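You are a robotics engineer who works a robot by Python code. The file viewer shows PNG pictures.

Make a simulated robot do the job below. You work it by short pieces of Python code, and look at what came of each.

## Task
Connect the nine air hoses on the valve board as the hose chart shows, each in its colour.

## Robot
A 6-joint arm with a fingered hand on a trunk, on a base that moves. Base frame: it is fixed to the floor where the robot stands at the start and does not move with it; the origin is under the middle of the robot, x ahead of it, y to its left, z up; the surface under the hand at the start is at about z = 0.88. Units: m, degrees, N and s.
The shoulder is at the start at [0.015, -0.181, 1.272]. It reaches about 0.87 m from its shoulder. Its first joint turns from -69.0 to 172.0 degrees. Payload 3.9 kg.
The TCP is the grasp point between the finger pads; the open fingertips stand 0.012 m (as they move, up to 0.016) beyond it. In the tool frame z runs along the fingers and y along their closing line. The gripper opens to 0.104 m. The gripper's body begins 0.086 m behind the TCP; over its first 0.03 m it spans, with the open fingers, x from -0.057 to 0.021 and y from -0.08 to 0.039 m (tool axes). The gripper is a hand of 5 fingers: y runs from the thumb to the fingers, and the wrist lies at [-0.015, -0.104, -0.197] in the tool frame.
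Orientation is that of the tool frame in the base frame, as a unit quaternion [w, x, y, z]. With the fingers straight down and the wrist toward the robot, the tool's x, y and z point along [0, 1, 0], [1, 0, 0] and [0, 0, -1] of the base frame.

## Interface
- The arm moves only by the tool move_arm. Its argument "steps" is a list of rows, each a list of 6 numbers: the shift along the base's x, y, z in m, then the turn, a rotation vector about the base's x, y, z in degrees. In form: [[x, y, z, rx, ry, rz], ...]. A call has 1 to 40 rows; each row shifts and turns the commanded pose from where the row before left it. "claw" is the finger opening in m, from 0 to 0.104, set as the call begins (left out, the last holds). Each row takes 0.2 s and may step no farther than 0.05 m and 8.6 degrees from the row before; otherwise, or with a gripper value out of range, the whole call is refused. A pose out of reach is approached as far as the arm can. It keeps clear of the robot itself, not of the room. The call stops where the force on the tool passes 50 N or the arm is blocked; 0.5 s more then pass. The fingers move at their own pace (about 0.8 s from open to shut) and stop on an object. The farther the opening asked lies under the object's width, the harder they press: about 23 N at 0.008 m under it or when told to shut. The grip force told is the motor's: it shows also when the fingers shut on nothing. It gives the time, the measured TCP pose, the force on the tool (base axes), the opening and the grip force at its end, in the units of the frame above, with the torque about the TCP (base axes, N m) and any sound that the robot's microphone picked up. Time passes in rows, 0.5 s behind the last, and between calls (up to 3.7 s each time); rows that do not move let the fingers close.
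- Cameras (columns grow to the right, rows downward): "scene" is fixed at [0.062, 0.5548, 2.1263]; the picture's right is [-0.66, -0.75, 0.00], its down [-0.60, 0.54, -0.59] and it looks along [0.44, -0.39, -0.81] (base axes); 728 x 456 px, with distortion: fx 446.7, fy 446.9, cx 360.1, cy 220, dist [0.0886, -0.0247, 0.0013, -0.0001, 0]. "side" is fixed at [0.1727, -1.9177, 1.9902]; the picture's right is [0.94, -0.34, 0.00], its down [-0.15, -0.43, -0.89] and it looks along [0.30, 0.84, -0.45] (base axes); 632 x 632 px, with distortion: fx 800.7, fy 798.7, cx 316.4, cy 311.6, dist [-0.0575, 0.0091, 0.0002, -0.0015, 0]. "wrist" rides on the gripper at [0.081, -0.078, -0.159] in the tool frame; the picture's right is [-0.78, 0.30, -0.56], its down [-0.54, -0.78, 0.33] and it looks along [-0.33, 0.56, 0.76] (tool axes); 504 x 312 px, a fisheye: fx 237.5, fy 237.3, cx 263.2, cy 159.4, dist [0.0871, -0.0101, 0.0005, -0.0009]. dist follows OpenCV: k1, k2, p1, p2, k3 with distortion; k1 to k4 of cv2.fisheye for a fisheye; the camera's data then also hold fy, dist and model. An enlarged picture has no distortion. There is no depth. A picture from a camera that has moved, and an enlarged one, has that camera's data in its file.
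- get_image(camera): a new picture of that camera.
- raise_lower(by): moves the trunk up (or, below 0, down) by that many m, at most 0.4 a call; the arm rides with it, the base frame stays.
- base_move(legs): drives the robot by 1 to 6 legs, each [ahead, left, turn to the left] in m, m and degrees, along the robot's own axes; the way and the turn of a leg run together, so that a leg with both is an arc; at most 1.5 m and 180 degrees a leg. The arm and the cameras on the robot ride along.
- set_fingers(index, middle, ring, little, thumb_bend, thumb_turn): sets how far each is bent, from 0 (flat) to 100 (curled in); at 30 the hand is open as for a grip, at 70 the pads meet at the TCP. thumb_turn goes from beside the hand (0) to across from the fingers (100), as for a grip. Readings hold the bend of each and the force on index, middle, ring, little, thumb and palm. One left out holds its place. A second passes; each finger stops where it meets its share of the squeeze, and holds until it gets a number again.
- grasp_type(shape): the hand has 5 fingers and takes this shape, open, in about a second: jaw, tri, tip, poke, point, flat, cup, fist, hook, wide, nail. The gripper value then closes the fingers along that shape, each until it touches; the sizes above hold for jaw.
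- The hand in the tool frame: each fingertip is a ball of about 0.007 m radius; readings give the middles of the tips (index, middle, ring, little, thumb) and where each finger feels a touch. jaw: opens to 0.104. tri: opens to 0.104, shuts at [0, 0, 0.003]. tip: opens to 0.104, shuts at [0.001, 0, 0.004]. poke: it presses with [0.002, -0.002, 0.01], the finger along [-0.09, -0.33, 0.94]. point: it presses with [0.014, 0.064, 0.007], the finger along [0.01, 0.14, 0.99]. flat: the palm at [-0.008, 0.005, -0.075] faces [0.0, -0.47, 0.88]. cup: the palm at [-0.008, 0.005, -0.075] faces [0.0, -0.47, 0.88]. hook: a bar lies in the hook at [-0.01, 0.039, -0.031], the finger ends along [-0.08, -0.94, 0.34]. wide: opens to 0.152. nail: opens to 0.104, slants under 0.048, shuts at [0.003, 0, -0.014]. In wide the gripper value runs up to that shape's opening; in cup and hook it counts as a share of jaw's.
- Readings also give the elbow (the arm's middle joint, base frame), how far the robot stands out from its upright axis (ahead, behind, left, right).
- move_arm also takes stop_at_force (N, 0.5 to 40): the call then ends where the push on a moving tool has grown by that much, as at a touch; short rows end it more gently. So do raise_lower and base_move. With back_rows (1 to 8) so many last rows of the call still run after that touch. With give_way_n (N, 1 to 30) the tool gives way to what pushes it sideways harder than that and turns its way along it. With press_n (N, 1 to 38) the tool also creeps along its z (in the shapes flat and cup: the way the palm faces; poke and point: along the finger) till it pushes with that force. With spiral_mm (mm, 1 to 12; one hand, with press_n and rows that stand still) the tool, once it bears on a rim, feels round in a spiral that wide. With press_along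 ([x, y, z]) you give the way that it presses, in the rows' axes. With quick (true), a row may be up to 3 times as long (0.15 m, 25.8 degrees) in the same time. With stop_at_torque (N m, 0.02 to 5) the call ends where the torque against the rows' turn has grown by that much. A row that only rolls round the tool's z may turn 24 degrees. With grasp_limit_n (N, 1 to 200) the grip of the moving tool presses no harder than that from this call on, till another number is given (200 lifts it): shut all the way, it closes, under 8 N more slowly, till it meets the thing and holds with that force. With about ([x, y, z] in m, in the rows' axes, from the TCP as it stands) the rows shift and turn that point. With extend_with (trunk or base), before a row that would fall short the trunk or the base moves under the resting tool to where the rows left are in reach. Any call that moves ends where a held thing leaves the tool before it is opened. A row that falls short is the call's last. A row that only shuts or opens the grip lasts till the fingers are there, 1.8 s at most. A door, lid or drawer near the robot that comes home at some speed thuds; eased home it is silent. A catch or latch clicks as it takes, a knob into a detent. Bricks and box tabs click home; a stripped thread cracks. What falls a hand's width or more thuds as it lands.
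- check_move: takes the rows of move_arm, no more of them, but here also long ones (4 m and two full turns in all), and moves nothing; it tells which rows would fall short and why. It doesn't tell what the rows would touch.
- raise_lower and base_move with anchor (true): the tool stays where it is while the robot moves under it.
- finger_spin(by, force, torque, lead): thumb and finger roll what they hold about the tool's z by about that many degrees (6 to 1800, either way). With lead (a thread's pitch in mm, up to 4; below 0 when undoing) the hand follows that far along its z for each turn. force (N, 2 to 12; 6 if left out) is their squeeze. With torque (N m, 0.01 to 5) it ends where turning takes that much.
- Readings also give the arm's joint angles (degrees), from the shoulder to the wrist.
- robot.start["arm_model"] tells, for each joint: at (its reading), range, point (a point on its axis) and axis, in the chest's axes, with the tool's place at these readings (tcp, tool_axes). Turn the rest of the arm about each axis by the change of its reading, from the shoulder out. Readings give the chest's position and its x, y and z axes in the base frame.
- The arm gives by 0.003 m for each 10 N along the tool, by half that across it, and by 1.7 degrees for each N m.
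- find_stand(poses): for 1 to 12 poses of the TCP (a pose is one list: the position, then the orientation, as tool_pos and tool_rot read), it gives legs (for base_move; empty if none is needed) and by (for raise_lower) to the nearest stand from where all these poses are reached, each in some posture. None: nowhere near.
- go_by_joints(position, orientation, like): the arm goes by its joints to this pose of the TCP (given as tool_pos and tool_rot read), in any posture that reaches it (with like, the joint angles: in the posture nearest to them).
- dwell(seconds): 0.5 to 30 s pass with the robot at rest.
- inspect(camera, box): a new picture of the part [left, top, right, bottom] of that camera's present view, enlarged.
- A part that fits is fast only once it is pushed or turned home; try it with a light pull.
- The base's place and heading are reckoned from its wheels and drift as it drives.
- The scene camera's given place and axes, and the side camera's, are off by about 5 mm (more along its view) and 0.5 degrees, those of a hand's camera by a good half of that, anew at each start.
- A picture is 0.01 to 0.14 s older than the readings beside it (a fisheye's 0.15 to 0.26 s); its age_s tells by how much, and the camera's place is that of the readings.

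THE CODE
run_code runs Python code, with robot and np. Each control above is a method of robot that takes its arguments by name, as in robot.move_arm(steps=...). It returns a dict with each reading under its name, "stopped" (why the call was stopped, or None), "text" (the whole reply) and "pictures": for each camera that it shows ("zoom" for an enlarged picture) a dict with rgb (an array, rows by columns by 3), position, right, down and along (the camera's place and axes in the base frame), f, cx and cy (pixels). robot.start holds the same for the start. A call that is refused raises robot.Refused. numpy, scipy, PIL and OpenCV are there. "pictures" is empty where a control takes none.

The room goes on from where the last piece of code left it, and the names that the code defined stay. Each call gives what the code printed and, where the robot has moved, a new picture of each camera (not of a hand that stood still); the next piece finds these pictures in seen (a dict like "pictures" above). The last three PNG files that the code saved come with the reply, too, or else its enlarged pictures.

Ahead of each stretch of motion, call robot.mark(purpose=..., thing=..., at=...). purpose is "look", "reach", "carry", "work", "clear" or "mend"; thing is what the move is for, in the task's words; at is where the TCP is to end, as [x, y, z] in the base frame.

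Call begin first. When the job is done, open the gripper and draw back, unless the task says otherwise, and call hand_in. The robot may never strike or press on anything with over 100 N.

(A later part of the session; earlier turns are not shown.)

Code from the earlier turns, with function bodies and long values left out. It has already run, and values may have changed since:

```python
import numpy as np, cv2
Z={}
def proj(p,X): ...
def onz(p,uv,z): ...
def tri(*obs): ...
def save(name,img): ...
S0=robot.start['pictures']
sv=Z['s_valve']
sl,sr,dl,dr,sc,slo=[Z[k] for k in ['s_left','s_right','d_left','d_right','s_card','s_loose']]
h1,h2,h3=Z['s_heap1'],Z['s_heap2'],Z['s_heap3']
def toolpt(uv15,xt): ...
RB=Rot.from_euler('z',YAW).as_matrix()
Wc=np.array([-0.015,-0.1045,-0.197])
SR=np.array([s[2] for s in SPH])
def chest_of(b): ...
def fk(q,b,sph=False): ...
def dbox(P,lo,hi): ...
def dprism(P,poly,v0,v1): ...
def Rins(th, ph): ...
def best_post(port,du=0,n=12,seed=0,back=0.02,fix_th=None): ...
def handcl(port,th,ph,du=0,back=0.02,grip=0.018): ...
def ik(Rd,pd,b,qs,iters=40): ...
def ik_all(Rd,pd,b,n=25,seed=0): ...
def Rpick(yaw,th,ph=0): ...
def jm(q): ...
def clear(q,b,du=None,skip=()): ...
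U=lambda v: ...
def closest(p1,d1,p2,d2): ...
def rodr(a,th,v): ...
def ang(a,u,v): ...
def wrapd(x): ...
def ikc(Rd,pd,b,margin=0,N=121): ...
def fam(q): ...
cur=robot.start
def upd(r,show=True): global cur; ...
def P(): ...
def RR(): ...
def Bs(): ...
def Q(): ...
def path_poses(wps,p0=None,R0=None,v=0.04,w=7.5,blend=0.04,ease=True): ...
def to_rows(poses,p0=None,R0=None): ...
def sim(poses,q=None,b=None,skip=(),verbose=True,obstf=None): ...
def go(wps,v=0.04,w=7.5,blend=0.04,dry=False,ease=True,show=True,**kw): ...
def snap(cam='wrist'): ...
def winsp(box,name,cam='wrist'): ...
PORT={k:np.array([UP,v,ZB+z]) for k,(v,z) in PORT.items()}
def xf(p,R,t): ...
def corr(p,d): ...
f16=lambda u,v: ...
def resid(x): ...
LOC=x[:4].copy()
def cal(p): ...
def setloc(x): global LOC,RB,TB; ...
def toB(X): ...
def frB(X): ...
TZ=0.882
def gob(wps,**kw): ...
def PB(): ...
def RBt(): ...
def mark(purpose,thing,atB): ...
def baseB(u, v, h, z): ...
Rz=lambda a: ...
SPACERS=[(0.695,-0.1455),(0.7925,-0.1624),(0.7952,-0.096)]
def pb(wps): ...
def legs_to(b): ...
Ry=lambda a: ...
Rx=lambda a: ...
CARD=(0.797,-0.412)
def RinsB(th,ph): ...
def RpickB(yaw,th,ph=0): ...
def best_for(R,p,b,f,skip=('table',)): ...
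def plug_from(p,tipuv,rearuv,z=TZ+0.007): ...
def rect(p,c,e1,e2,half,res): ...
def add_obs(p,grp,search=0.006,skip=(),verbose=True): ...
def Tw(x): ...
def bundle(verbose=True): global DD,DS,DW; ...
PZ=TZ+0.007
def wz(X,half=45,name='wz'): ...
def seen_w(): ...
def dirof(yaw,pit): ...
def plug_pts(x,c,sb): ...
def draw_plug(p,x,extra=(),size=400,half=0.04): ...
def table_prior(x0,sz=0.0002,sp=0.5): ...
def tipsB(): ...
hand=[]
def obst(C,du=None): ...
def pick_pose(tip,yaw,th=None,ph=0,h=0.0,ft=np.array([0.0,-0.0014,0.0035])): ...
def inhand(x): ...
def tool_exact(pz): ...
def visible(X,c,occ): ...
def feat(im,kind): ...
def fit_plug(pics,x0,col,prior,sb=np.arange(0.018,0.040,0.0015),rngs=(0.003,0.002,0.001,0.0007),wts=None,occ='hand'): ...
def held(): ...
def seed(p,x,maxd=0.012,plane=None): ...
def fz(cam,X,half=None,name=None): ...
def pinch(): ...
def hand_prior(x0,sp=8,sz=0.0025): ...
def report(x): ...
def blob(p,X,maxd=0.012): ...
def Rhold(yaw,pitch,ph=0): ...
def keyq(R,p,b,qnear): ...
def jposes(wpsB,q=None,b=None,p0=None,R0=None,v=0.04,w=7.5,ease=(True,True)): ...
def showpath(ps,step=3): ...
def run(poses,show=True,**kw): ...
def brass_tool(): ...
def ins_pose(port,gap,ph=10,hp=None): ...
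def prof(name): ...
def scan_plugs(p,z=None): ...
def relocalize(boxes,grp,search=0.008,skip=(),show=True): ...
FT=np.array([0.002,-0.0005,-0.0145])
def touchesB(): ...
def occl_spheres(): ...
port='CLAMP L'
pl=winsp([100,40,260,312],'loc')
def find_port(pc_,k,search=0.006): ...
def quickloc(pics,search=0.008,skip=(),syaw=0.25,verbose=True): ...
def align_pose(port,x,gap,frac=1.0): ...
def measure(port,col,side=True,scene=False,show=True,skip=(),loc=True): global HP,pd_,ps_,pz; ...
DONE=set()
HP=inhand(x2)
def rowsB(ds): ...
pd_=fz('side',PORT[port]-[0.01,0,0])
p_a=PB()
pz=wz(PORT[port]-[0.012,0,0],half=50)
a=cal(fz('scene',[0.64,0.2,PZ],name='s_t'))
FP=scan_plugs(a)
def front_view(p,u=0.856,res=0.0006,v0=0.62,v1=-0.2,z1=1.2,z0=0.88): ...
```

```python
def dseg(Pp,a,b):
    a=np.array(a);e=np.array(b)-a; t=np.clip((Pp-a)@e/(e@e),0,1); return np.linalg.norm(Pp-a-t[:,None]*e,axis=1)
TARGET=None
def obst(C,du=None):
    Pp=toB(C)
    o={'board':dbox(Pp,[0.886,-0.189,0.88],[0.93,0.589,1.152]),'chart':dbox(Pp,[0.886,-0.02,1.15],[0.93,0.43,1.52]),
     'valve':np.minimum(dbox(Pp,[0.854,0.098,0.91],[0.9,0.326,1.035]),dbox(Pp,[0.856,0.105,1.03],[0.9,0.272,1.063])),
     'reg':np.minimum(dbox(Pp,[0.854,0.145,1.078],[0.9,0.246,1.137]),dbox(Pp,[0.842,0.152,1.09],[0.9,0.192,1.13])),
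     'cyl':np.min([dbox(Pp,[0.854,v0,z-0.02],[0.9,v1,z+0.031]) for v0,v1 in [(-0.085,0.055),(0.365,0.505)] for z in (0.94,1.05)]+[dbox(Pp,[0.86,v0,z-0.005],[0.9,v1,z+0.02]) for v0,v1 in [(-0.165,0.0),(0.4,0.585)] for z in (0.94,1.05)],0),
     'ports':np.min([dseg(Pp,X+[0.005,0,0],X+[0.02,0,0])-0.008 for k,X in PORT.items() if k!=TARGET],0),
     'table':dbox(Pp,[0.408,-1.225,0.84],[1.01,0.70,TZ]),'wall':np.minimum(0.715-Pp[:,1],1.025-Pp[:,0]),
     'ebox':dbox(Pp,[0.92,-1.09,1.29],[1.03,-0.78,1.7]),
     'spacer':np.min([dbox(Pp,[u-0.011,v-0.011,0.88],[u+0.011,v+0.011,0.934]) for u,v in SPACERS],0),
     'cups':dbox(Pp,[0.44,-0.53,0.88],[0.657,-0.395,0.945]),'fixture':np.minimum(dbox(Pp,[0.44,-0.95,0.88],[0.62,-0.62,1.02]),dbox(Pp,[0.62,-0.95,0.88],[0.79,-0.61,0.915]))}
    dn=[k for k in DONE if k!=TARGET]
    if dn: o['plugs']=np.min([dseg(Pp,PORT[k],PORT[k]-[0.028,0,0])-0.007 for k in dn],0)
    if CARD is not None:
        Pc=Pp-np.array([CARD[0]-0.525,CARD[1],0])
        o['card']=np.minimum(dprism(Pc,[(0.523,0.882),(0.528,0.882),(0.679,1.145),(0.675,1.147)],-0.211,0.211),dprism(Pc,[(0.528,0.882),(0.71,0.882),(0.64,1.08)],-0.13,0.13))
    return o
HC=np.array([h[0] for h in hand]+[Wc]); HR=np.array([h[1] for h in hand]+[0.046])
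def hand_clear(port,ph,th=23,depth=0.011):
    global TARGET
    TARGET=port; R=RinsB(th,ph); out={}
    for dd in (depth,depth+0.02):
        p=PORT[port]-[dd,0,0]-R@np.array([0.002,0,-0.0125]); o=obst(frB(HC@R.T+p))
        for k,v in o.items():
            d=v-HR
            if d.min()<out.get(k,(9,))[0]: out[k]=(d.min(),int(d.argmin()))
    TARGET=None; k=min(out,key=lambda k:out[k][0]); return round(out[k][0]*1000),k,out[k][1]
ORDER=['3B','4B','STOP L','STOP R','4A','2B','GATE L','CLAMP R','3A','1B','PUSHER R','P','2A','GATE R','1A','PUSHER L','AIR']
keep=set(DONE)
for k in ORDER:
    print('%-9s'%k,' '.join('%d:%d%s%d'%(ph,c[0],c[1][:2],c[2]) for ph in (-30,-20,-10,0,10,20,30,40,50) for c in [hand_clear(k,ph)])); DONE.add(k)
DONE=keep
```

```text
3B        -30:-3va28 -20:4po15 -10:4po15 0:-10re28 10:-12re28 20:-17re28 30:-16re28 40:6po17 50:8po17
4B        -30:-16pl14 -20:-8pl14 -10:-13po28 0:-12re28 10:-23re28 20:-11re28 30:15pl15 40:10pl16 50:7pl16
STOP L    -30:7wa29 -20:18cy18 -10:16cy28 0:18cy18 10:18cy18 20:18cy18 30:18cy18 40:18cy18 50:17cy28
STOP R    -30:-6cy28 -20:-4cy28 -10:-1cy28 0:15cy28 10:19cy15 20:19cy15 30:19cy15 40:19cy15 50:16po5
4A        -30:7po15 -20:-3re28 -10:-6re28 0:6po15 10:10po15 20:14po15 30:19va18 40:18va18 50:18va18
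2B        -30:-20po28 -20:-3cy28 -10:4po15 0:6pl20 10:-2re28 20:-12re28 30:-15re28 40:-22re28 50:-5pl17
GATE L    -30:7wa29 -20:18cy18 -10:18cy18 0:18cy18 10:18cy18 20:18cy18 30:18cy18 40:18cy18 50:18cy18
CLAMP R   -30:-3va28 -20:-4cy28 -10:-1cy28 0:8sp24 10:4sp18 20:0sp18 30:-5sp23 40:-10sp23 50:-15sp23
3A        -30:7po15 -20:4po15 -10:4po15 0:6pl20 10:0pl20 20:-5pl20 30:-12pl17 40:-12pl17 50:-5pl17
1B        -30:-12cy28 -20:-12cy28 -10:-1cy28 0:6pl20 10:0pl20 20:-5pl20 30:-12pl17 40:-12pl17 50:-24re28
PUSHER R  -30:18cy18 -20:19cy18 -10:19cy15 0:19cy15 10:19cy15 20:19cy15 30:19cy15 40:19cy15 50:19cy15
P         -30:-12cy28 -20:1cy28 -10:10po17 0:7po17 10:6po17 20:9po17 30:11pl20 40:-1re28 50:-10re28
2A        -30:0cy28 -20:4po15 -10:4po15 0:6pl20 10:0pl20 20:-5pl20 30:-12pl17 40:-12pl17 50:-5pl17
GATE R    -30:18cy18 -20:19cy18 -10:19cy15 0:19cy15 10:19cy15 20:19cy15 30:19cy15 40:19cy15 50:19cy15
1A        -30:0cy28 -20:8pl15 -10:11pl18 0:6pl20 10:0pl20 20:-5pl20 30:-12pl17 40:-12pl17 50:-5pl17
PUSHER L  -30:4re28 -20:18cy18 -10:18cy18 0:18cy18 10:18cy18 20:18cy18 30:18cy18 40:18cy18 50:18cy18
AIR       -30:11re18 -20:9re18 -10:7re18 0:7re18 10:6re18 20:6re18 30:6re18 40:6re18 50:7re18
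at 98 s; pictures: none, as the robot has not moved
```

```python
PHI={'3B':-12,'4B':32,'2B':-4,'1B':-3,'STOP L':15,'STOP R':15,'4A':25,'3A':-4,'2A':-4,'1A':-10,'P':-8,'GATE L':15,'GATE R':15,'PUSHER L':5,'PUSHER R':5,'CLAMP R':-3,'AIR':-5}
def safe_run(ps,minclear=0.003,skip=(),dry=False,**kw):
    ok,mj,wo,qe,dm=sim(ps,skip=skip); showpath(ps); txt=robot.check_move(steps=to_rows(ps)[:40])['text'].split('\n')[0]
    bad={k:v for k,v in wo.items() if v[0]<minclear}
    if not ok or bad or not txt.startswith('every') or dry: print('NOT RUN',ok,bad,txt); return False
    r=run(ps,**kw); return r['stopped'] is None
def retreat_wp():
    R=RBt(); p=PB(); up=U(-R[:,2]-np.array([1,0,0])*(-R[:,2][0])) 
    return [(p+up*0.018-[0.012,0,0],R),(p+up*0.04-[0.04,0,0],R)]
def look_plug(x,col,z=None,show=True,sb=None):
    global pz
    x=np.array(x,float); pz=wz(x[:3]-0.022*dirof(x[3],0))
    x0,ok=seed(cal(pz),x,plane=[0,0,1]); xp,n=fit_plug([cal(pz)],x0,col,table_prior(x0))
    print('plug',xp,n,'moved',((xp[:3]-x[:3])*1000).round(1),round(wrapd(xp[3]-x[3]),1),ok)
    if show: save('o1.png',draw_plug(cal(pz),xp,tipsB()[[0,4]],size=500,half=0.05))
    return xp
XP=np.array([0.6552,0.2376,PZ,70.6,0]); p,R=pick_pose(XP[:3],XP[3],h=0.03,ft=FT)
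mark('clear','black hose in CLAMP L',retreat_wp()[-1][0])
upd(robot.move_arm(steps=[[0]*6],claw=0.024))
mark('reach','second plug of the black hose',p-[0,0,0.03])
ps=jposes(retreat_wp()+[([0.70,0.14,0.985],Rhold(40,0,5)),(p,R)],v=0.04,w=8)
if safe_run(ps,skip=('plugs',)): XP=look_plug(XP,'black')
```

```text
t 101.1 p [0.8223, -0.0239, 0.9257] F [-0.1, 0.4, 0.3] T [-0.02, 0.0, 0.01] gap 0.024 grip 0.1 q [46.9, 23.2, 0.0, 32.0, -18.2, -72.4, 120.6] | stop: None ['mean force: [0.26, -0.36, 0.03]', "joints allow a turn about the tool's z of: [10.0, -110.0]"]
  sim 14 rows ok True margin 26 maxstep 11 q [ -3.  21.   0. 103.   2. -57.  68.] {'board': (0.025, 0, 28), 'chart': (0.027, 0, 28), 'valve': (0.035, 0, 15), 'reg': (0.032, 0, 28), 'cyl': (0.03, 0, 18), 'ports': (0.026, 0, 18), 'table': (0.033, 13, 24)}
    (0.81,0.04,0.95) (0.77,0.07,0.99) (0.72,0.13,1.01) (0.67,0.16,0.94) (0.65,0.21,0.91)
t 105.0 p [0.6518, 0.1568, 0.901] F [0.2, -1.0, 0.8] T [0.03, -0.04, -0.04] gap 0.024 grip 0.1 q [-3.1, 18.8, 0.0, 103.0, 0.6, -57.5, 67.4] | stop: None ["joints allow a turn about the tool's z of: [100.0, -190.0]"]
plug [ 0.6581  0.2379  0.889  72.6344 -0.0216] [51] moved [2.9 0.3 0. ] 2.0 True
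at 105 s; pictures: scene, wrist, side, o1.png
```

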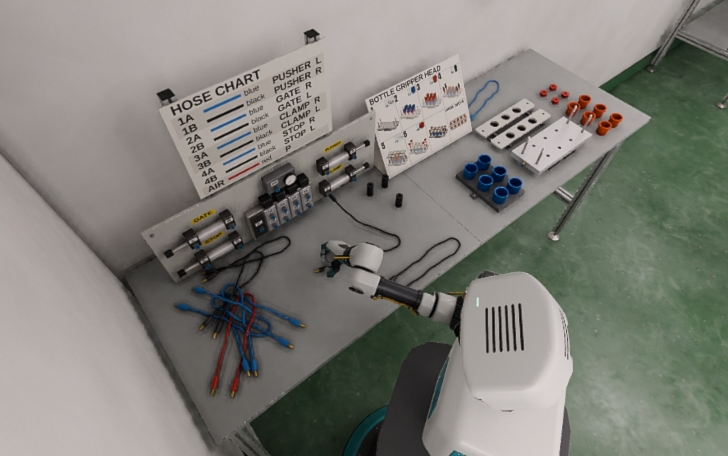

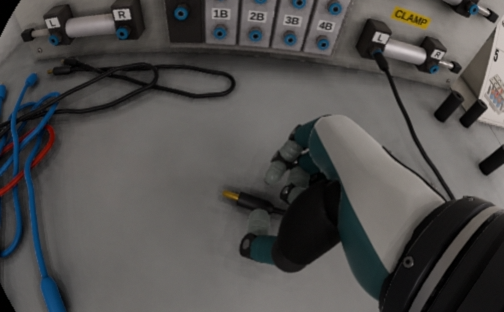

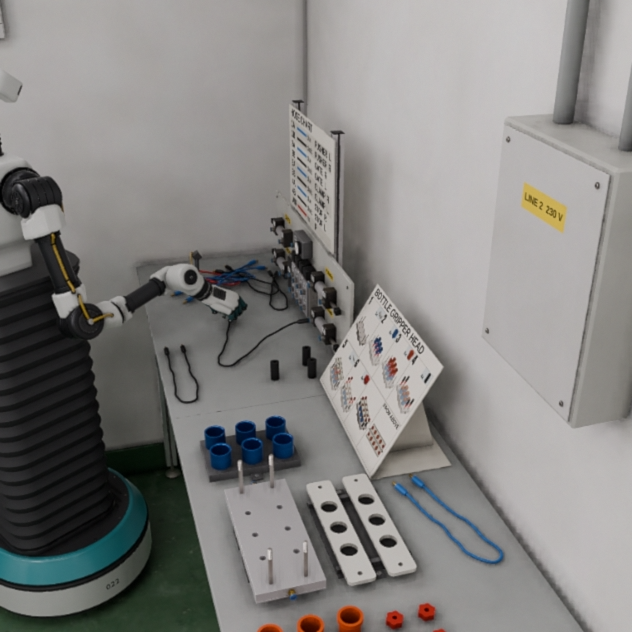

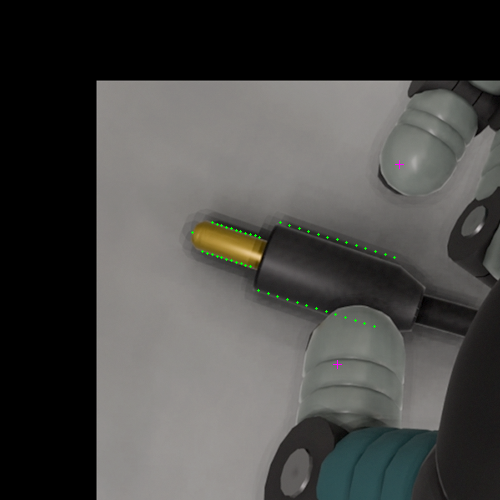

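```python
for p_ in (pl,):
    pass
relocalize([[150,0,350,70]],'g3',0.006,skip=DONE)
pz['loc']=LOC.copy(); x0,ok=seed(cal(pz),XP,plane=[0,0,1]); XP,n=fit_plug([cal(pz)],x0,'black',table_prior(x0)); print(XP)
def grab(XP,col,th=None,ph=0,lim=10,extra=0.003):
    global HP,pz
    p,R=pick_pose(XP[:3],XP[3],th=th,ph=ph,h=-extra,ft=FT)
    gob([(p+[0,0,0.014+extra],R),(p,R)],v=0.007,blend=0.003,stop_at_force=3)
    print('  down: err',((PB()-p-[0,0,extra])*1000).round(1),'tips z',tipsB()[[0,4],2],touchesB())
    if PB()[2]-p[2]-extra>0.003: print('too high, not closed'); return False
    upd(robot.move_arm(steps=[[0]*6]*3,claw=0.0,grasp_limit_n=lim,press_n=2,press_along=[0,0,-1]))
    print('  closed',touchesB(),cur['finger forces'])
    pz=wz(XP[:3]-0.022*dirof(XP[3],0)); x0,ok=seed(cal(pz),XP,plane=[0,0,1]); xp,n=fit_plug([cal(pz)],x0,col,table_prior(x0)); report(xp); HP=inhand(xp)
    save('o1.png',draw_plug(cal(pz),xp,size=500,half=0.04)); return True
grab(XP,'black')
```

```text
P -0.2,1.6 | 1A 0.0,1.6 | 1B 0.1,1.7 | 2A 0.2,1.5 | 2B 0.2,1.7 | 3A 0.5,1.5 | 3B 0.4,1.6 | 4A 0.6,1.5 | 4B 0.5,1.4
DW [ 0.0007  0.0019 -0.0023  0.1001  0.2194 -0.0957] 
DS [ 0.0027 -0.0022  0.0031 -0.4996  0.2565 -0.1103] 
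DD [ 0.0002 -0.0008  0.0001 -0.042   0.2439  0.0498] 
 {'g1': array([ 0.0049, -0.0026,  4.6408,  0.002 ]), 'g2': array([ 0.0044, -0.0038,  4.2975,  0.0021]), 'g3': array([0.004 , 0.0054, 4.2504, 0.0021])} rms 0.39
[ 0.6552  0.2373  0.889  69.1923 -0.0053]
t 107.1 p [0.6546, 0.1545, 0.8756] F [-0.8, 0.2, 1.8] T [0.03, 0.02, 0.04] gap 0.0242 grip 0.0 q [-2.9, 16.9, 0.0, 97.7, -2.1, -52.6, 68.2] | stop: stopped in row 6: the force on the tool changed by as much as was asked; the commanded pose now lies on the row's line, as far along as the tool got ['touch: [[-0.0024, 0.0147, -0.0066], -, -, -, [-0.0032, -0.0227, -0.0067]]', "joints allow a turn about the tool's z of: [130.0, -200.0]", "stopped in row 6: the force on the tool changed by as much as was asked; the commanded pose now lies on the row's line, as far along as the tool got"]
  down: err [ 0.3 -1.1  2.5] tips z [0.8892 0.8918] [array([0.6572, 0.198 , 0.8825]), None, None, None, array([0.622 , 0.2104, 0.8821])]
t 108.2 p [0.6545, 0.1545, 0.8753] F [-0.3, 0.2, 0.7] T [-0.01, 0.0, 0.01] gap 0.0083 grip 4.5 q [-3.0, 16.9, 0.0, 97.6, -2.1, -52.6, 68.2] | stop: None ['mean force: [0.12, 0.2, 1.2]', 'touch: [[0.003, 0.0048, -0.0134], -, -, -, [0.0018, -0.0093, -0.0137]]', "joints allow a turn about the tool's z of: [130.0, -200.0]"]
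  closed [array([0.6484, 0.203 , 0.8907]), None, None, None, array([0.6348, 0.2068, 0.8904])] [5.2, 0.0, 0.1, 0.0, 5.5, 0.0]
in hand: tip [ 0.0336 -0.0068  0.0047] lean 27.9 skew -8.1 grip@36.4 mm, axis beyond contacts 1.5 mm, lateral 0.6
at 108 s; pictures: scene, wrist, side, o1.png
```

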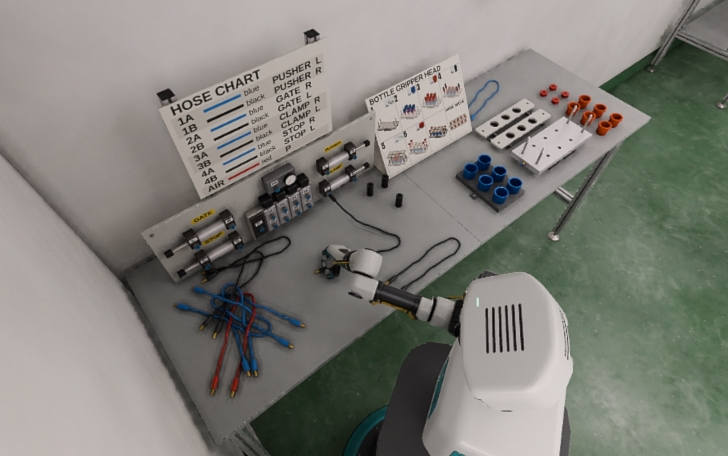

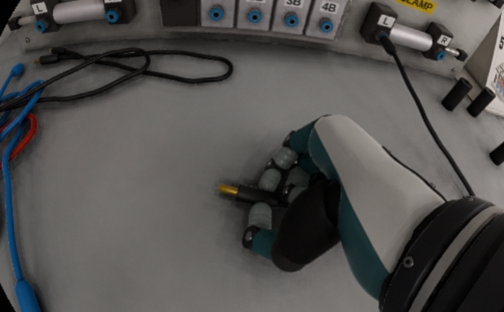

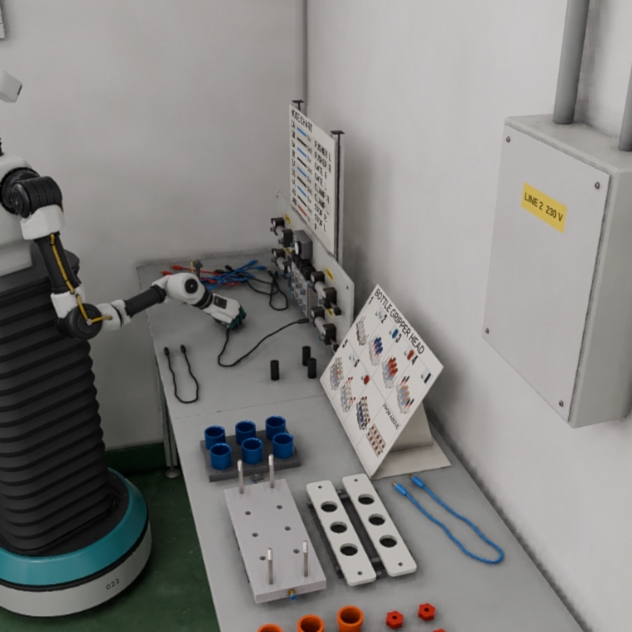

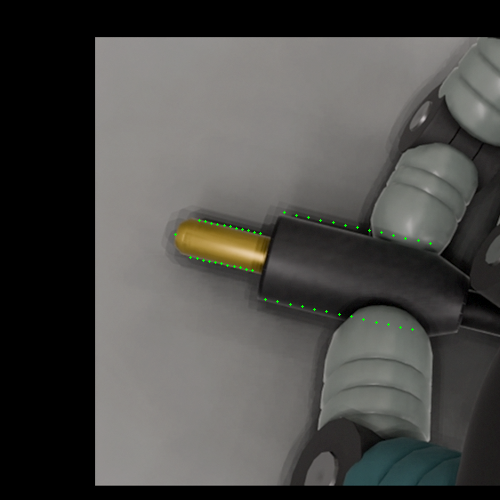

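```python
port='3B'; TARGET=port
p,R=ins_pose(port,0.018,PHI[port])
mark('carry','black hose, second end to port 3B',p+[0.033,0,0])
ps=jposes([(PB()+[0.003,0,0.03],RBt()),([0.72,0.18,0.945],Rhold(25,0,-5)),(p,R)],v=0.035,w=8)
if safe_run(ps,skip=('table',)): print(cur['finger forces']); x2=measure(port,'black')
```

```text
sim 15 rows ok True margin 10 maxstep 11 q [ 54.   7.   0.  12. -53. -79. 148.] {'valve': (0.047, 14, 28), 'reg': (0.046, 14, 28), 'ports': (0.042, 13, 15)}
    (0.66,0.19,0.90) (0.69,0.18,0.92) (0.75,0.18,0.95) (0.79,0.17,0.93) (0.79,0.16,0.93)
t 111.8 p [0.7968, 0.1, 0.9247] F [-0.7, 0.5, 0.0] T [0.0, 0.01, 0.01] gap 0.007 grip 4.2 q [57.7, 6.3, 0.0, 2.6, -55.1, -74.9, 151.7] | stop: None ['touch: [[0.0026, 0.0049, -0.0128], -, -, -, [0.0025, -0.0087, -0.0145]]', "joints allow a turn about the tool's z of: [0.0, -230.0]"]
[4.9, 0.1, 0.1, 0.1, 4.8, 0.0]
loc shift [ 1.1 -2.5  0.3] -0.13 [('2B', np.float64(0.7)), ('3B', np.float64(0.6)), ('4B', np.float64(0.4)), ('1A', np.float64(0.3)), ('1B', np.float64(0.1)), ('2A', np.float64(0.8)), ('3A', np.float64(1.1))]
tri [-1.2  3.1  3.9] 0.3
in hand: tip [ 0.0345 -0.0062  0.0026] lean 22.5 skew -6.4 grip@36.0 mm, axis beyond contacts 2.8 mm, lateral -0.3
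tip-port mm [-15.6   0.7   0.4] yaw 0.8 pitch 5.7 [39, 38]
at 112 s; pictures: scene, wrist, side, o1.png
```

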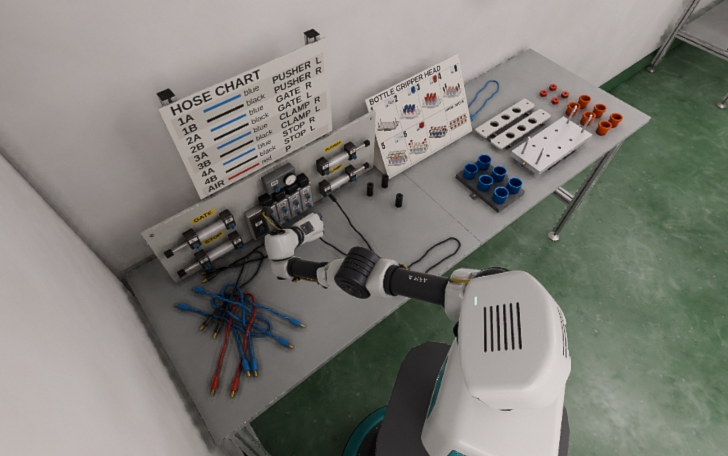

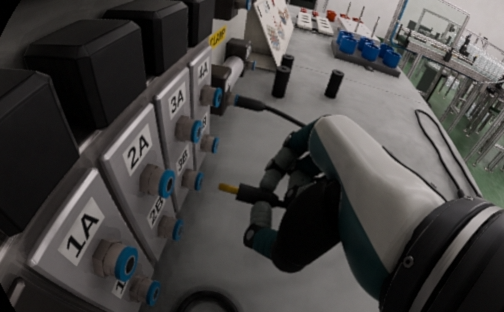

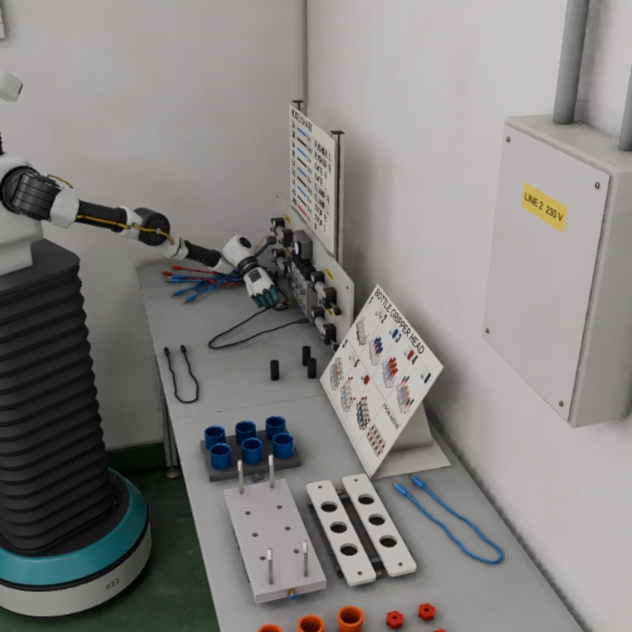

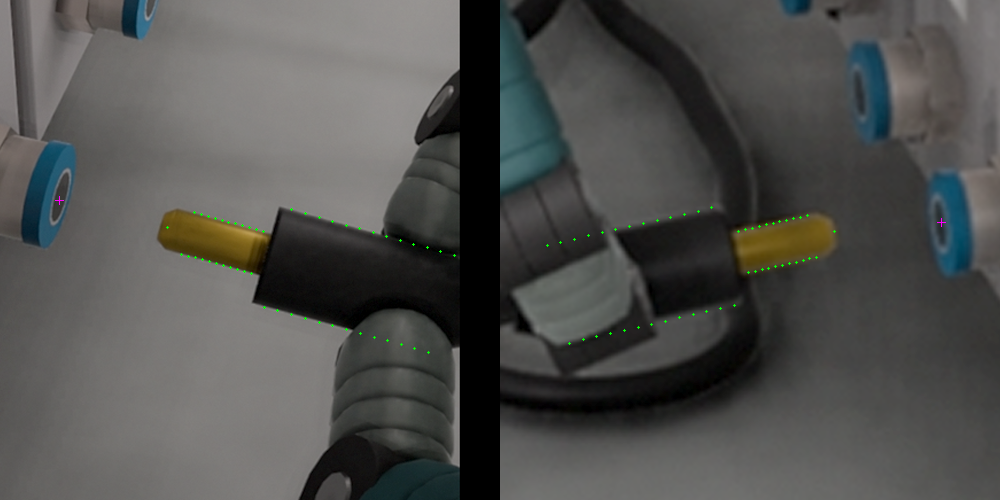

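```python
pf,Rf=align_pose(port,x2,-0.026,0.7)
print(toB([Bs()[0],Bs()[1],0]),Bs()[2]+LOC[2])
for st_ in [(0.12,0.30,30),(0.12,0.34,30),(0.14,0.34,30),(0.12,0.34,38),(0.1,0.34,42)]:
    b=baseB(*st_,1.346); print(st_,[q.round(0) for q in ikc(RB@Rf,frB(pf),b) if fam(q)=='D-'],[q.round(0) for q in ikc(RR(),P(),b) if fam(q)=='D-'])
    row=[]
    for k in ['4B','STOP L','STOP R','2B','1B','GATE L','CLAMP R','PUSHER R','AIR']:
        R_=RinsB(23,PHI[k]); s_=[q for q in ikc(RB@R_,frB(PORT[k]+[0.002,0,0]-R_@FT),b) if fam(q)=='D-']; row.append('%s:%s'%(k,round(jm(s_[0])) if s_ else '-'))
    print('    ',' '.join(row))
```

```text
[0.0582 0.2707 0.0024] 30.11833071064077
(0.12, 0.3, 30) [array([ 44.,   9.,   0.,  33., -48., -85., 135.])] [array([ 31.,   7.,   0.,  54., -49., -90., 133.])]
     4B:33 STOP L:- STOP R:- 2B:30 1B:23 GATE L:- CLAMP R:44 PUSHER R:26 AIR:14
(0.12, 0.34, 30) [array([ 40.,  13.,   0.,  39., -45., -85., 132.])] [array([ 28.,  11.,   0.,  58., -45., -89., 131.])]
     4B:35 STOP L:- STOP R:23 2B:33 1B:30 GATE L:- CLAMP R:43 PUSHER R:31 AIR:14
(0.14, 0.34, 30) [array([ 34.,  12.,   0.,  48., -44., -88., 130.])] [array([ 24.,  11.,   0.,  64., -45., -92., 130.])]
     4B:33 STOP L:- STOP R:22 2B:29 1B:29 GATE L:- CLAMP R:44 PUSHER R:28 AIR:11
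(0.12, 0.34, 38) [array([ 30.,  21.,   0.,  51., -35., -91., 131.])] [array([ 19.,  20.,   0.,  67., -36., -95., 134.])]
     4B:38 STOP L:- STOP R:30 2B:27 1B:27 GATE L:22 CLAMP R:45 PUSHER R:- AIR:8
(0.1, 0.34, 42) [array([ 30.,  26.,   0.,  48., -31., -90., 133.])] [array([ 18.,  26.,   0.,  65., -30., -95., 136.])]
     4B:38 STOP L:- STOP R:32 2B:28 1B:28 GATE L:22 CLAMP R:48 PUSHER R:- AIR:8
at 112 s; pictures: none, as the robot has not moved
```

```python
upd(robot.base_move(legs=legs_to(baseB(0.125,0.34,41,0)),anchor=True)); print(PB(),toB([Bs()[0],Bs()[1],0]),Bs()[2]+LOC[2],cur['finger forces'])
if cur.get('touch'): x2=measure(port,'black')
```

```text
t 115.0 p [0.7933, 0.096, 0.926] F [-0.3, 0.6, 0.8] T [0.0, -0.02, 0.0] gap 0.007 grip 4.2 q [14.9, 23.0, 0.0, 70.9, -32.7, -98.5, 135.3] | stop: None ['touch: [[0.0028, 0.0048, -0.0132], -, -, -, [0.0032, -0.0076, -0.0152]]']
[0.789  0.1574 0.9284] [0.1244 0.3368 0.0024] 40.51833071064077 [4.7, 0.0, 0.0, 0.0, 4.7, 0.1]
loc shift [ 1.8  4.7 -0.5] 0.3 [('2B', np.float64(0.1)), ('3B', np.float64(0.2)), ('4B', np.float64(0.3)), ('1A', np.float64(0.2)), ('1B', np.float64(0.2)), ('2A', np.float64(0.2))]
tri [-0.2  1.   1.3] 0.1
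in hand: tip [ 0.0353 -0.005   0.0025] lean 21.4 skew -6.2 grip@36.4 mm, axis beyond contacts 3.7 mm, lateral 0.4
tip-port mm [-16.5  -0.1   1.9] yaw 0.6 pitch 6.8 [43, 39]
at 115 s; pictures: scene, wrist, side, o1.png
```

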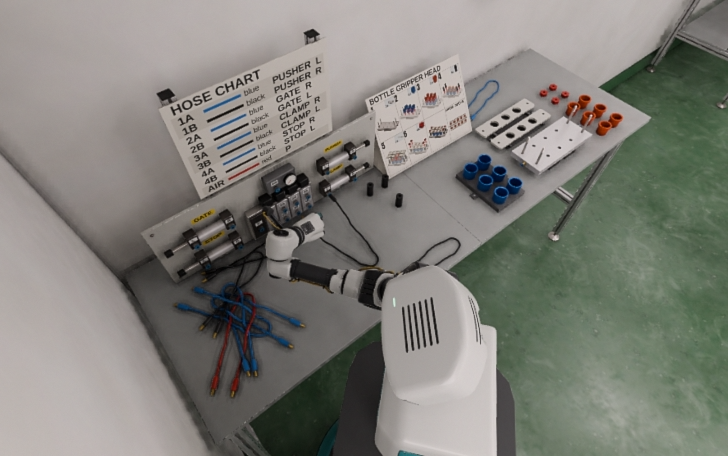

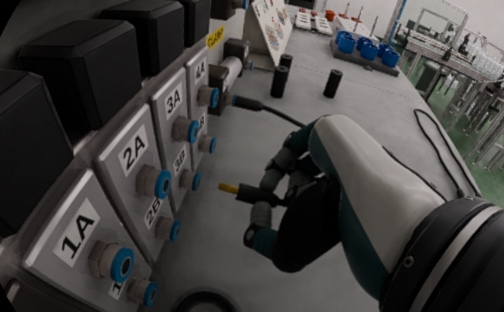

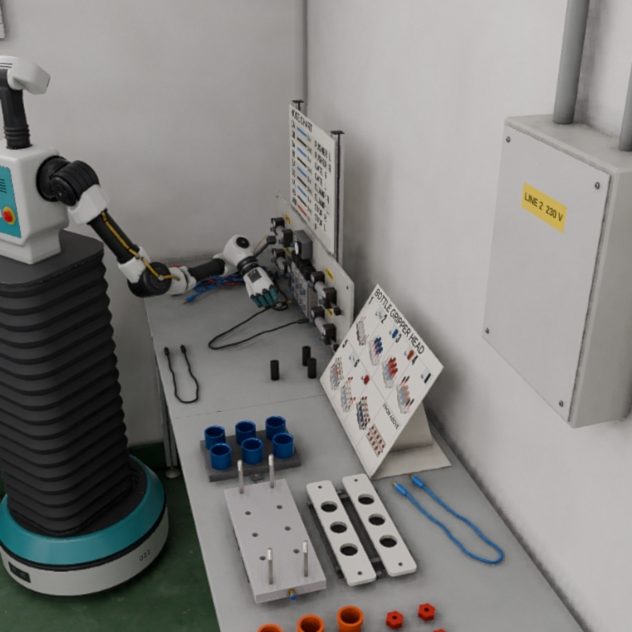

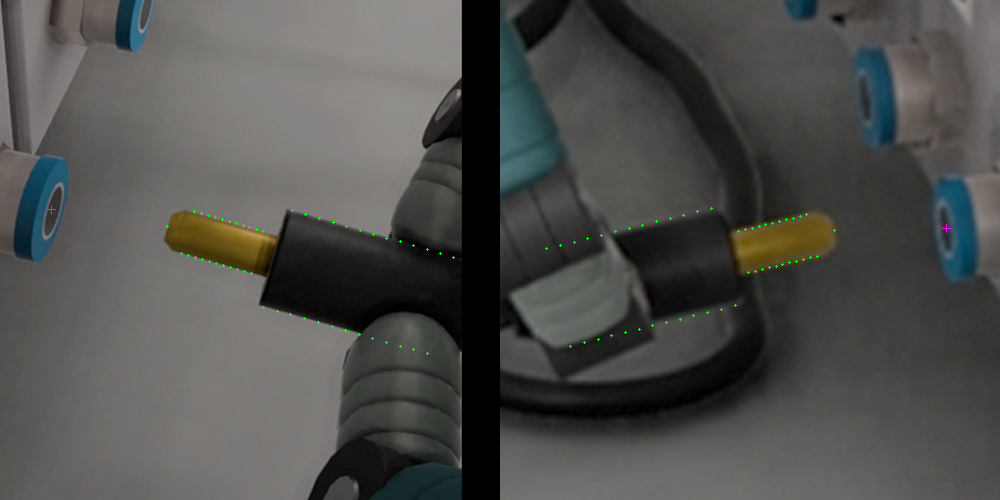

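```python
def views(port,size=500):
    global pz,pd_
    pz=wz(PORT[port]-[0.012,0,0],half=50); pd_=fz('side',PORT[port]-[0.01,0,0])
    save('o1.png',np.hstack([draw_plug(cal(p_),held(),[PORT[port]],size=size,half=0.035) for p_ in (pz,pd_)]))
def lineup(port,x,frac=0.65,gap=0.005):
    global HP
    HP=inhand(x); p,R=align_pose(port,x,gap,frac)
    pf,Rf=align_pose(port,x,-0.026,frac); ok,mj,wo,qe,dm=sim(path_poses(pb([(p,R),(pf,Rf)]),v=0.006,w=2.5),skip=('table',))
    if not ok or qe[3]<15: print('NOT RUN: reach'); return False
    gob([(p,R)],v=0.008,w=3,ease=False); print('  off',((held()[:3]-PORT[port])*1000).round(1)); return True
def feed(port,depth=0.005,bias=(0,0)):
    e=PORT[port]-held()[:3]; e[1]+=bias[0]; e[2]+=bias[1]; L=e[0]+depth; n=max(2,int(np.ceil(L/0.004)))
    ds=[[L/n*0.5,e[1],e[2]]]+[[(L-L/n*0.5)/n,0,0]]*n
    upd(robot.move_arm(steps=rowsB(ds),stop_at_force=5)); d=(held()[:3]-PORT[port])*1000; print('  fed',d.round(1),'F',(RB.T@cur['wrist_force']).round(1),cur['finger forces']); return d
mark('work','black hose pushed into 3B',PB()+[0.035,0,0])
if lineup(port,x2): feed(port); views(port)
```

```text
sim 8 rows ok True margin 16 maxstep 2 q [ 26.  24.   0.  57. -31. -94. 131.] {'board': (0.013, 7, 28), 'chart': (0.043, 7, 28), 'valve': (0.013, 7, 28), 'reg': (0.015, 7, 28), 'ports': (0.001, 7, 15)}
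t 115.8 p [0.8049, 0.0962, 0.9261] F [0.2, -0.7, 0.0] T [-0.02, 0.0, 0.02] gap 0.007 grip 5.0 q [19.2, 23.5, 0.0, 66.1, -31.1, -99.3, 131.5] | stop: None ['touch: [[0.0026, 0.0047, -0.0124], -, -, -, [0.0022, -0.0071, -0.0154]]', "joints allow a turn about the tool's z of: [50.0, -290.0]"]
  off [-4.   0.6 -0.4]
t 117.0 p [0.8141, 0.0922, 0.9243] F [-1.6, 0.4, -0.8] T [-0.02, -0.05, 0.01] gap 0.007 grip 4.6 q [20.9, 23.7, 0.0, 63.2, -31.2, -97.8, 131.6] | stop: None ['touch: [[0.0022, 0.0052, -0.014], -, -, -, [0.0028, -0.008, -0.0136]]', "joints allow a turn about the tool's z of: [50.0, -290.0]"]
  fed [ 5.5 -2.7 -2.2] F [-1.6  0.3 -0.8] [4.8, 0.0, 0.0, 0.1, 5.2, 0.0]
at 117 s; pictures: scene, wrist, side, o1.png
```

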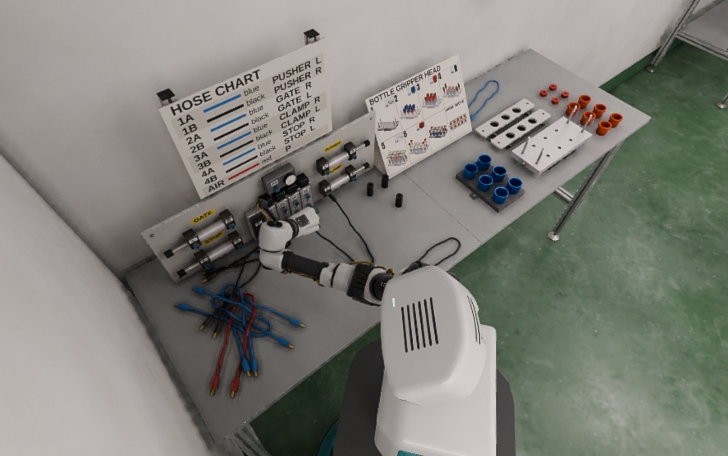

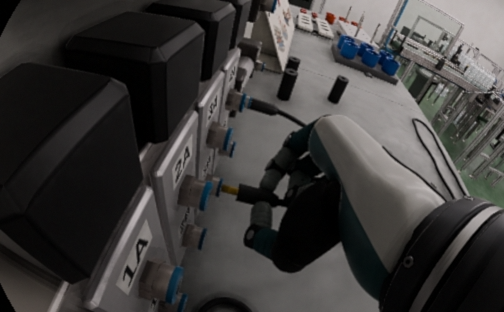

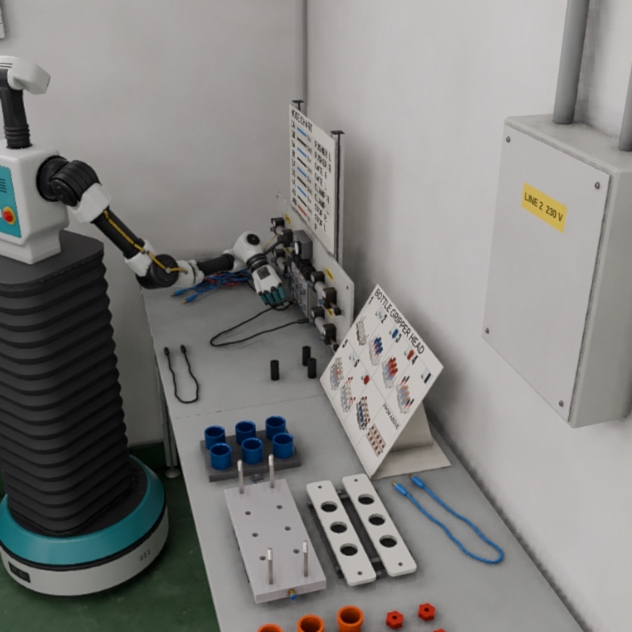

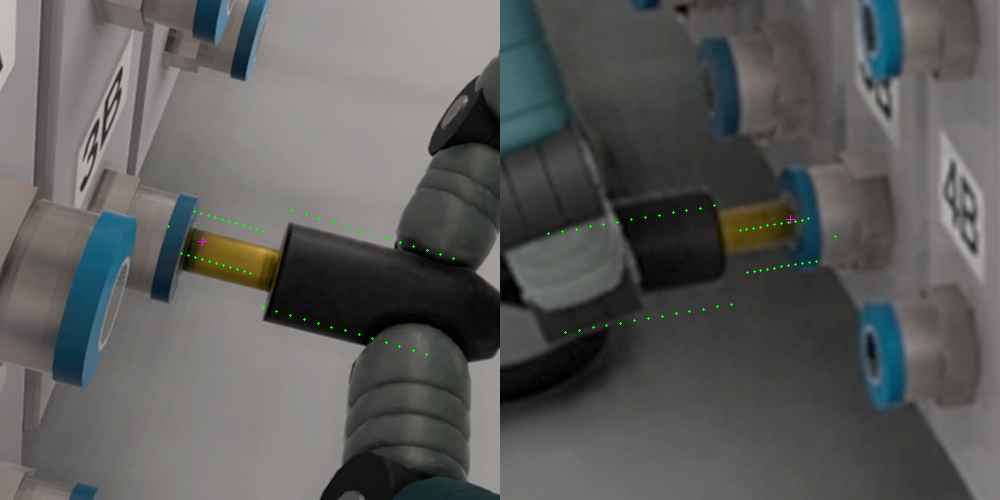

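```python
def push(port,L=0.026,lat=(0,0),F=21):
    p_a=PB(); n=int(round(L/0.003))
    r=upd(robot.move_arm(steps=[[0]*6]+rowsB([[L/n,lat[0],lat[1]]]+[[L/n,0,0]]*(n-1)),claw=0.0,grasp_limit_n=22,stop_at_force=F))
    print('  pushed',((PB()-p_a)*1000).round(1),'F',(RB.T@cur['wrist_force']).round(1),cur['finger forces']); return 'snap' in r['text']
print(push(port,lat=(0.001,0.001))); views(port)
```

```text
t 119.8 p [0.8288, 0.0924, 0.9256] F [-8.6, 1.5, -0.2] T [0.0, -0.15, 0.06] gap 0.0061 grip 22.3 q [24.6, 23.7, 0.0, 57.3, -32.0, -94.9, 131.9] | stop: stopped in row 10: the force on the tool changed by as much as was asked; the commanded pose now lies on the row's line, as far along as the tool got ['touch: [[0.0024, 0.0049, -0.013], -, -, -, [0.0016, -0.0079, -0.0131]]', "joints allow a turn about the tool's z of: [50.0, -280.0]", 'heard: snap', "stopped in row 10: the force on the tool changed by as much as was asked; the commanded pose now lies on the row's line, as far along as the tool got"]
  pushed [14.6  1.3  1.3] F [-8.7  0.8 -0.2] [21.3, 0.0, 0.0, 0.0, 21.2, 0.0]
True
at 120 s; pictures: scene, wrist, side, o1.png
```

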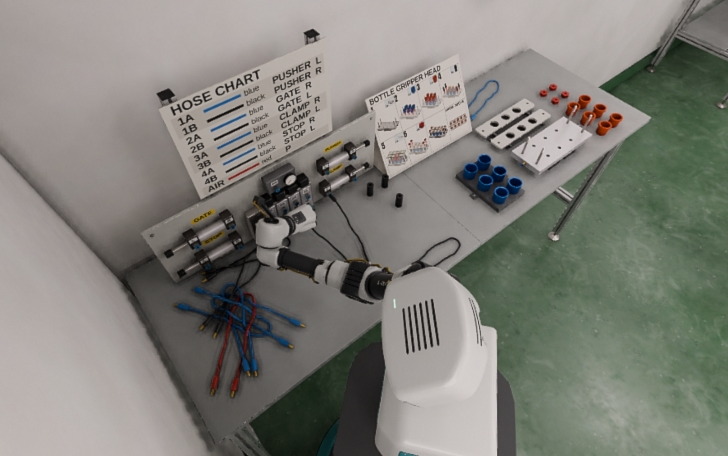

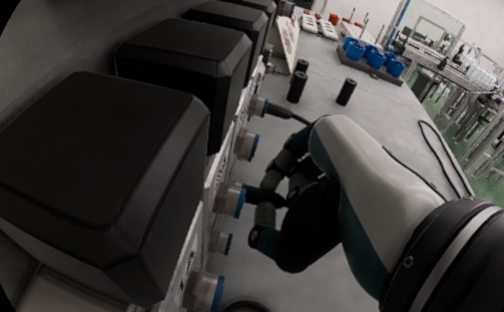

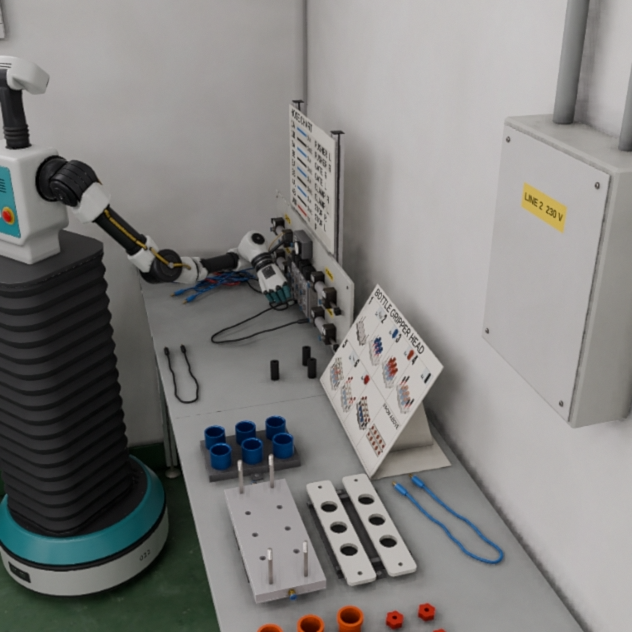

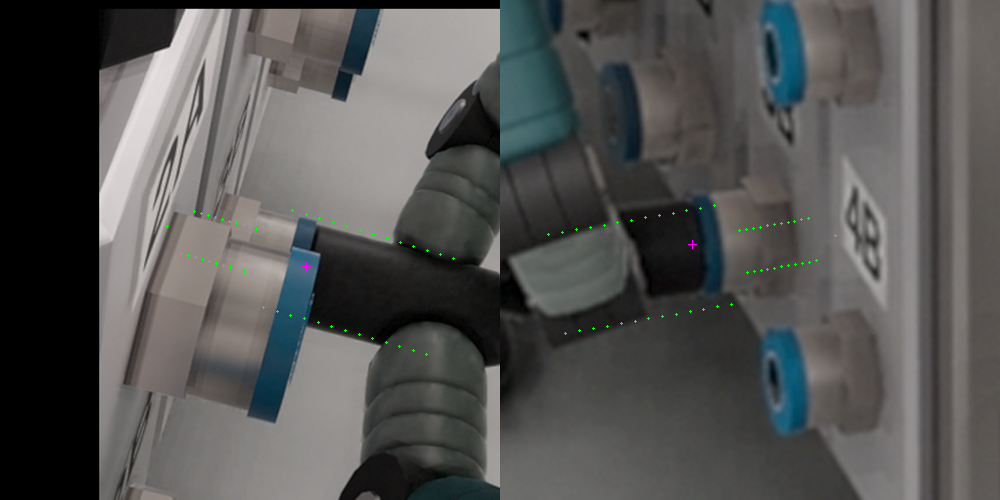

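```python
DONE.add('3B')
a=cal(Z['s_L'])
tr=np.array([onz(a,uv,TZ+0.003) for uv in [(300,420),(345,408),(385,395),(430,378),(470,366),(500,361),(525,352),(545,332),(550,312),(535,301),(505,307),(470,322),(440,342),(405,372),(365,398),(300,428)]]); print(tr[:,:2].round(3).tolist())
def topview(pics,u0=0.40,u1=0.92,v0=-0.25,v1=0.72,z=TZ+0.004,res=0.0008):
    us=np.arange(u1,u0,-res); vs=np.arange(v1,v0,-res); X,Y=np.meshgrid(us,vs,indexing='ij'); Pp=np.c_[X.ravel(),Y.ravel(),np.full(X.size,z)]
    out=np.zeros(X.shape+(3,),np.uint8)
    for p in pics:
        uv=proj(p,Pp).reshape(X.shape+(2,)).astype(np.float32); h,w=p['rgb'].shape[:2]
        m=(uv[...,0]>=0)&(uv[...,0]<w-1)&(uv[...,1]>=0)&(uv[...,1]<h-1)&(((Pp-p['position'])@p['along']).reshape(X.shape)>0.02)
        im=cv2.remap(p['rgb'],uv[...,0],uv[...,1],cv2.INTER_LINEAR); out[m]=im[m]
    out=(255*(out/255.)**0.65).astype(np.uint8).copy()
    for u in np.arange(np.ceil(u0*20)/20,u1,0.05):
        r=int((u1-u)/res); cv2.putText(out,'%.2f'%u,(2,r+4),0,0.35,(255,255,0),1)
        for v in np.arange(np.ceil(v0*20)/20,v1,0.05): cv2.drawMarker(out,(int((v1-v)/res),r),(255,255,0),cv2.MARKER_CROSS,5,1)
    for v in np.arange(np.ceil(v0*20)/20,v1,0.05): cv2.putText(out,'%.2f'%v,(int((v1-v)/res)-13,10),0,0.35,(255,255,0),1)
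    return out
save('o1.png',topview([cal(S0['scene']),cal(Z['s_L']),cal(h1),cal(h2)],v0=0.1,res=0.0006))
```

```text
[[0.847, 0.473], [0.833, 0.435], [0.823, 0.399], [0.813, 0.358], [0.801, 0.322], [0.789, 0.298], [0.783, 0.274], [0.79, 0.247], [0.806, 0.232], [0.825, 0.236], [0.837, 0.262], [0.843, 0.297], [0.841, 0.331], [0.833, 0.373], [0.831, 0.415], [0.84, 0.476]]
at 120 s; pictures: o1.png
```

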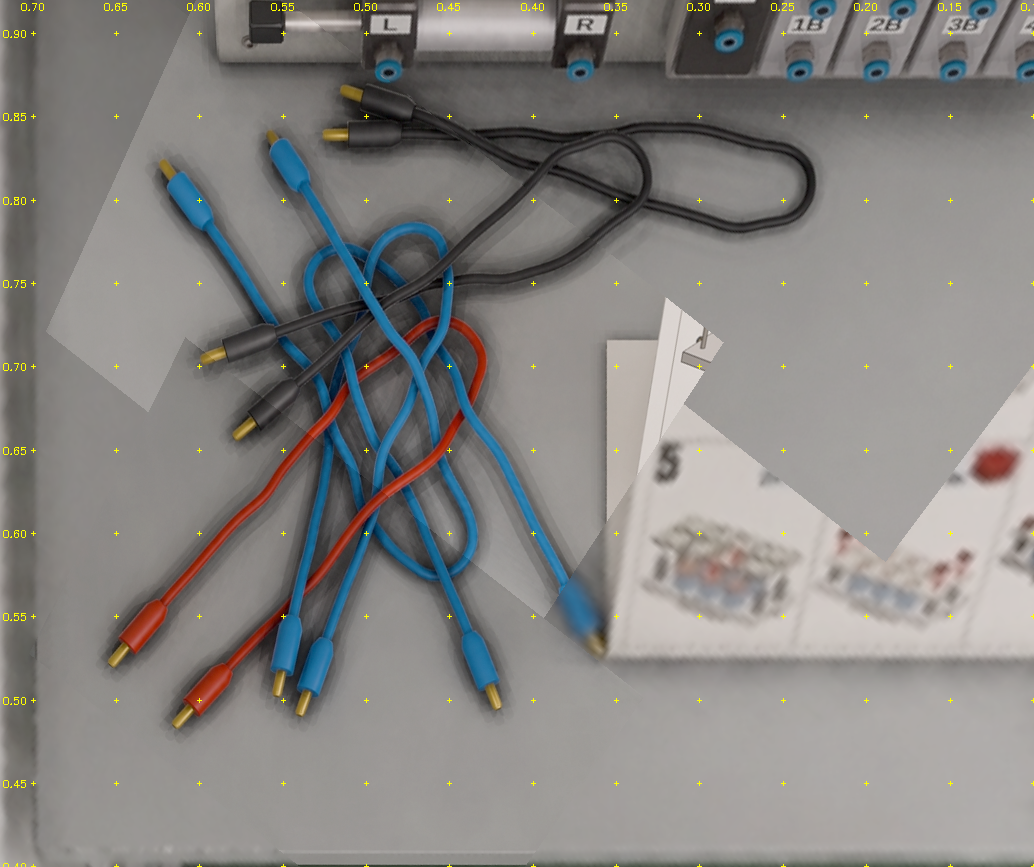

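```python
def cord_pose(X,yaw,th,h=0):
    R=RpickB(yaw,th); return np.array([X[0],X[1],PZ+h])-R@FT,R
pg,Rg=cord_pose([0.7845,0.268],95,10)
print([q.round(0) for q in ikc(RB@Rg,frB(pg),Bs())])
qg=keyq(RB@Rg,frB(pg),Bs(),Q()); print({k:round((v-SR).min(),3) for k,v in obst(fk(qg,Bs(),True)[2]).items() if (v-SR).min()<0.05})
for X in [(0.65,0.22),(0.6,0.2),(0.58,0.17),(0.55,0.2),(0.55,0.15)]:
    row=[]
    for yaw,th in [(95,10),(60,10),(60,0),(40,10),(40,0),(20,10),(120,10),(140,10)]:
        p_,R_=cord_pose(X,yaw,th,0.02); s_=[q for q in ikc(RB@R_,frB(p_),Bs()) if q[5]<0 and q[1]<100]
        row.append('%d/%d:%s'%(yaw,th,[(round(jm(q)),round(q[5])) for q in s_]))
    print(X,' '.join(row))
```

```text
[array([   1.,   52.,    0.,   75., -137.,   43., -147.]), array([ -1.,  38.,   0.,  89.,  21., -53.,  45.])]
{'valve': np.float64(0.022), 'ports': np.float64(0.009), 'table': np.float64(0.005)}
(0.65, 0.22) 95/10:[(24, -43)] 60/10:[(28, -78)] 60/0:[(27, -88)] 40/10:[(23, -92)] 40/0:[(14, -101)] 20/10:[(11, -104)] 120/10:[] 140/10:[]
(0.6, 0.2) 95/10:[] 60/10:[(20, -76)] 60/0:[(22, -88)] 40/10:[(23, -92)] 40/0:[(13, -102)] 20/10:[(10, -105)] 120/10:[] 140/10:[]
(0.58, 0.17) 95/10:[] 60/10:[(18, -72)] 60/0:[(19, -85)] 40/10:[(20, -90)] 40/0:[(15, -100)] 20/10:[(11, -104)] 120/10:[] 140/10:[]
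(0.55, 0.2) 95/10:[] 60/10:[(16, -76)] 60/0:[(17, -88)] 40/10:[(19, -91)] 40/0:[(14, -101)] 20/10:[(10, -105)] 120/10:[] 140/10:[]
(0.55, 0.15) 95/10:[] 60/10:[(8, -69)] 60/0:[(15, -82)] 40/10:[(16, -87)] 40/0:[(16, -99)] 20/10:[(12, -103)] 120/10:[] 140/10:[]
at 120 s; pictures: none, as the robot has not moved
```

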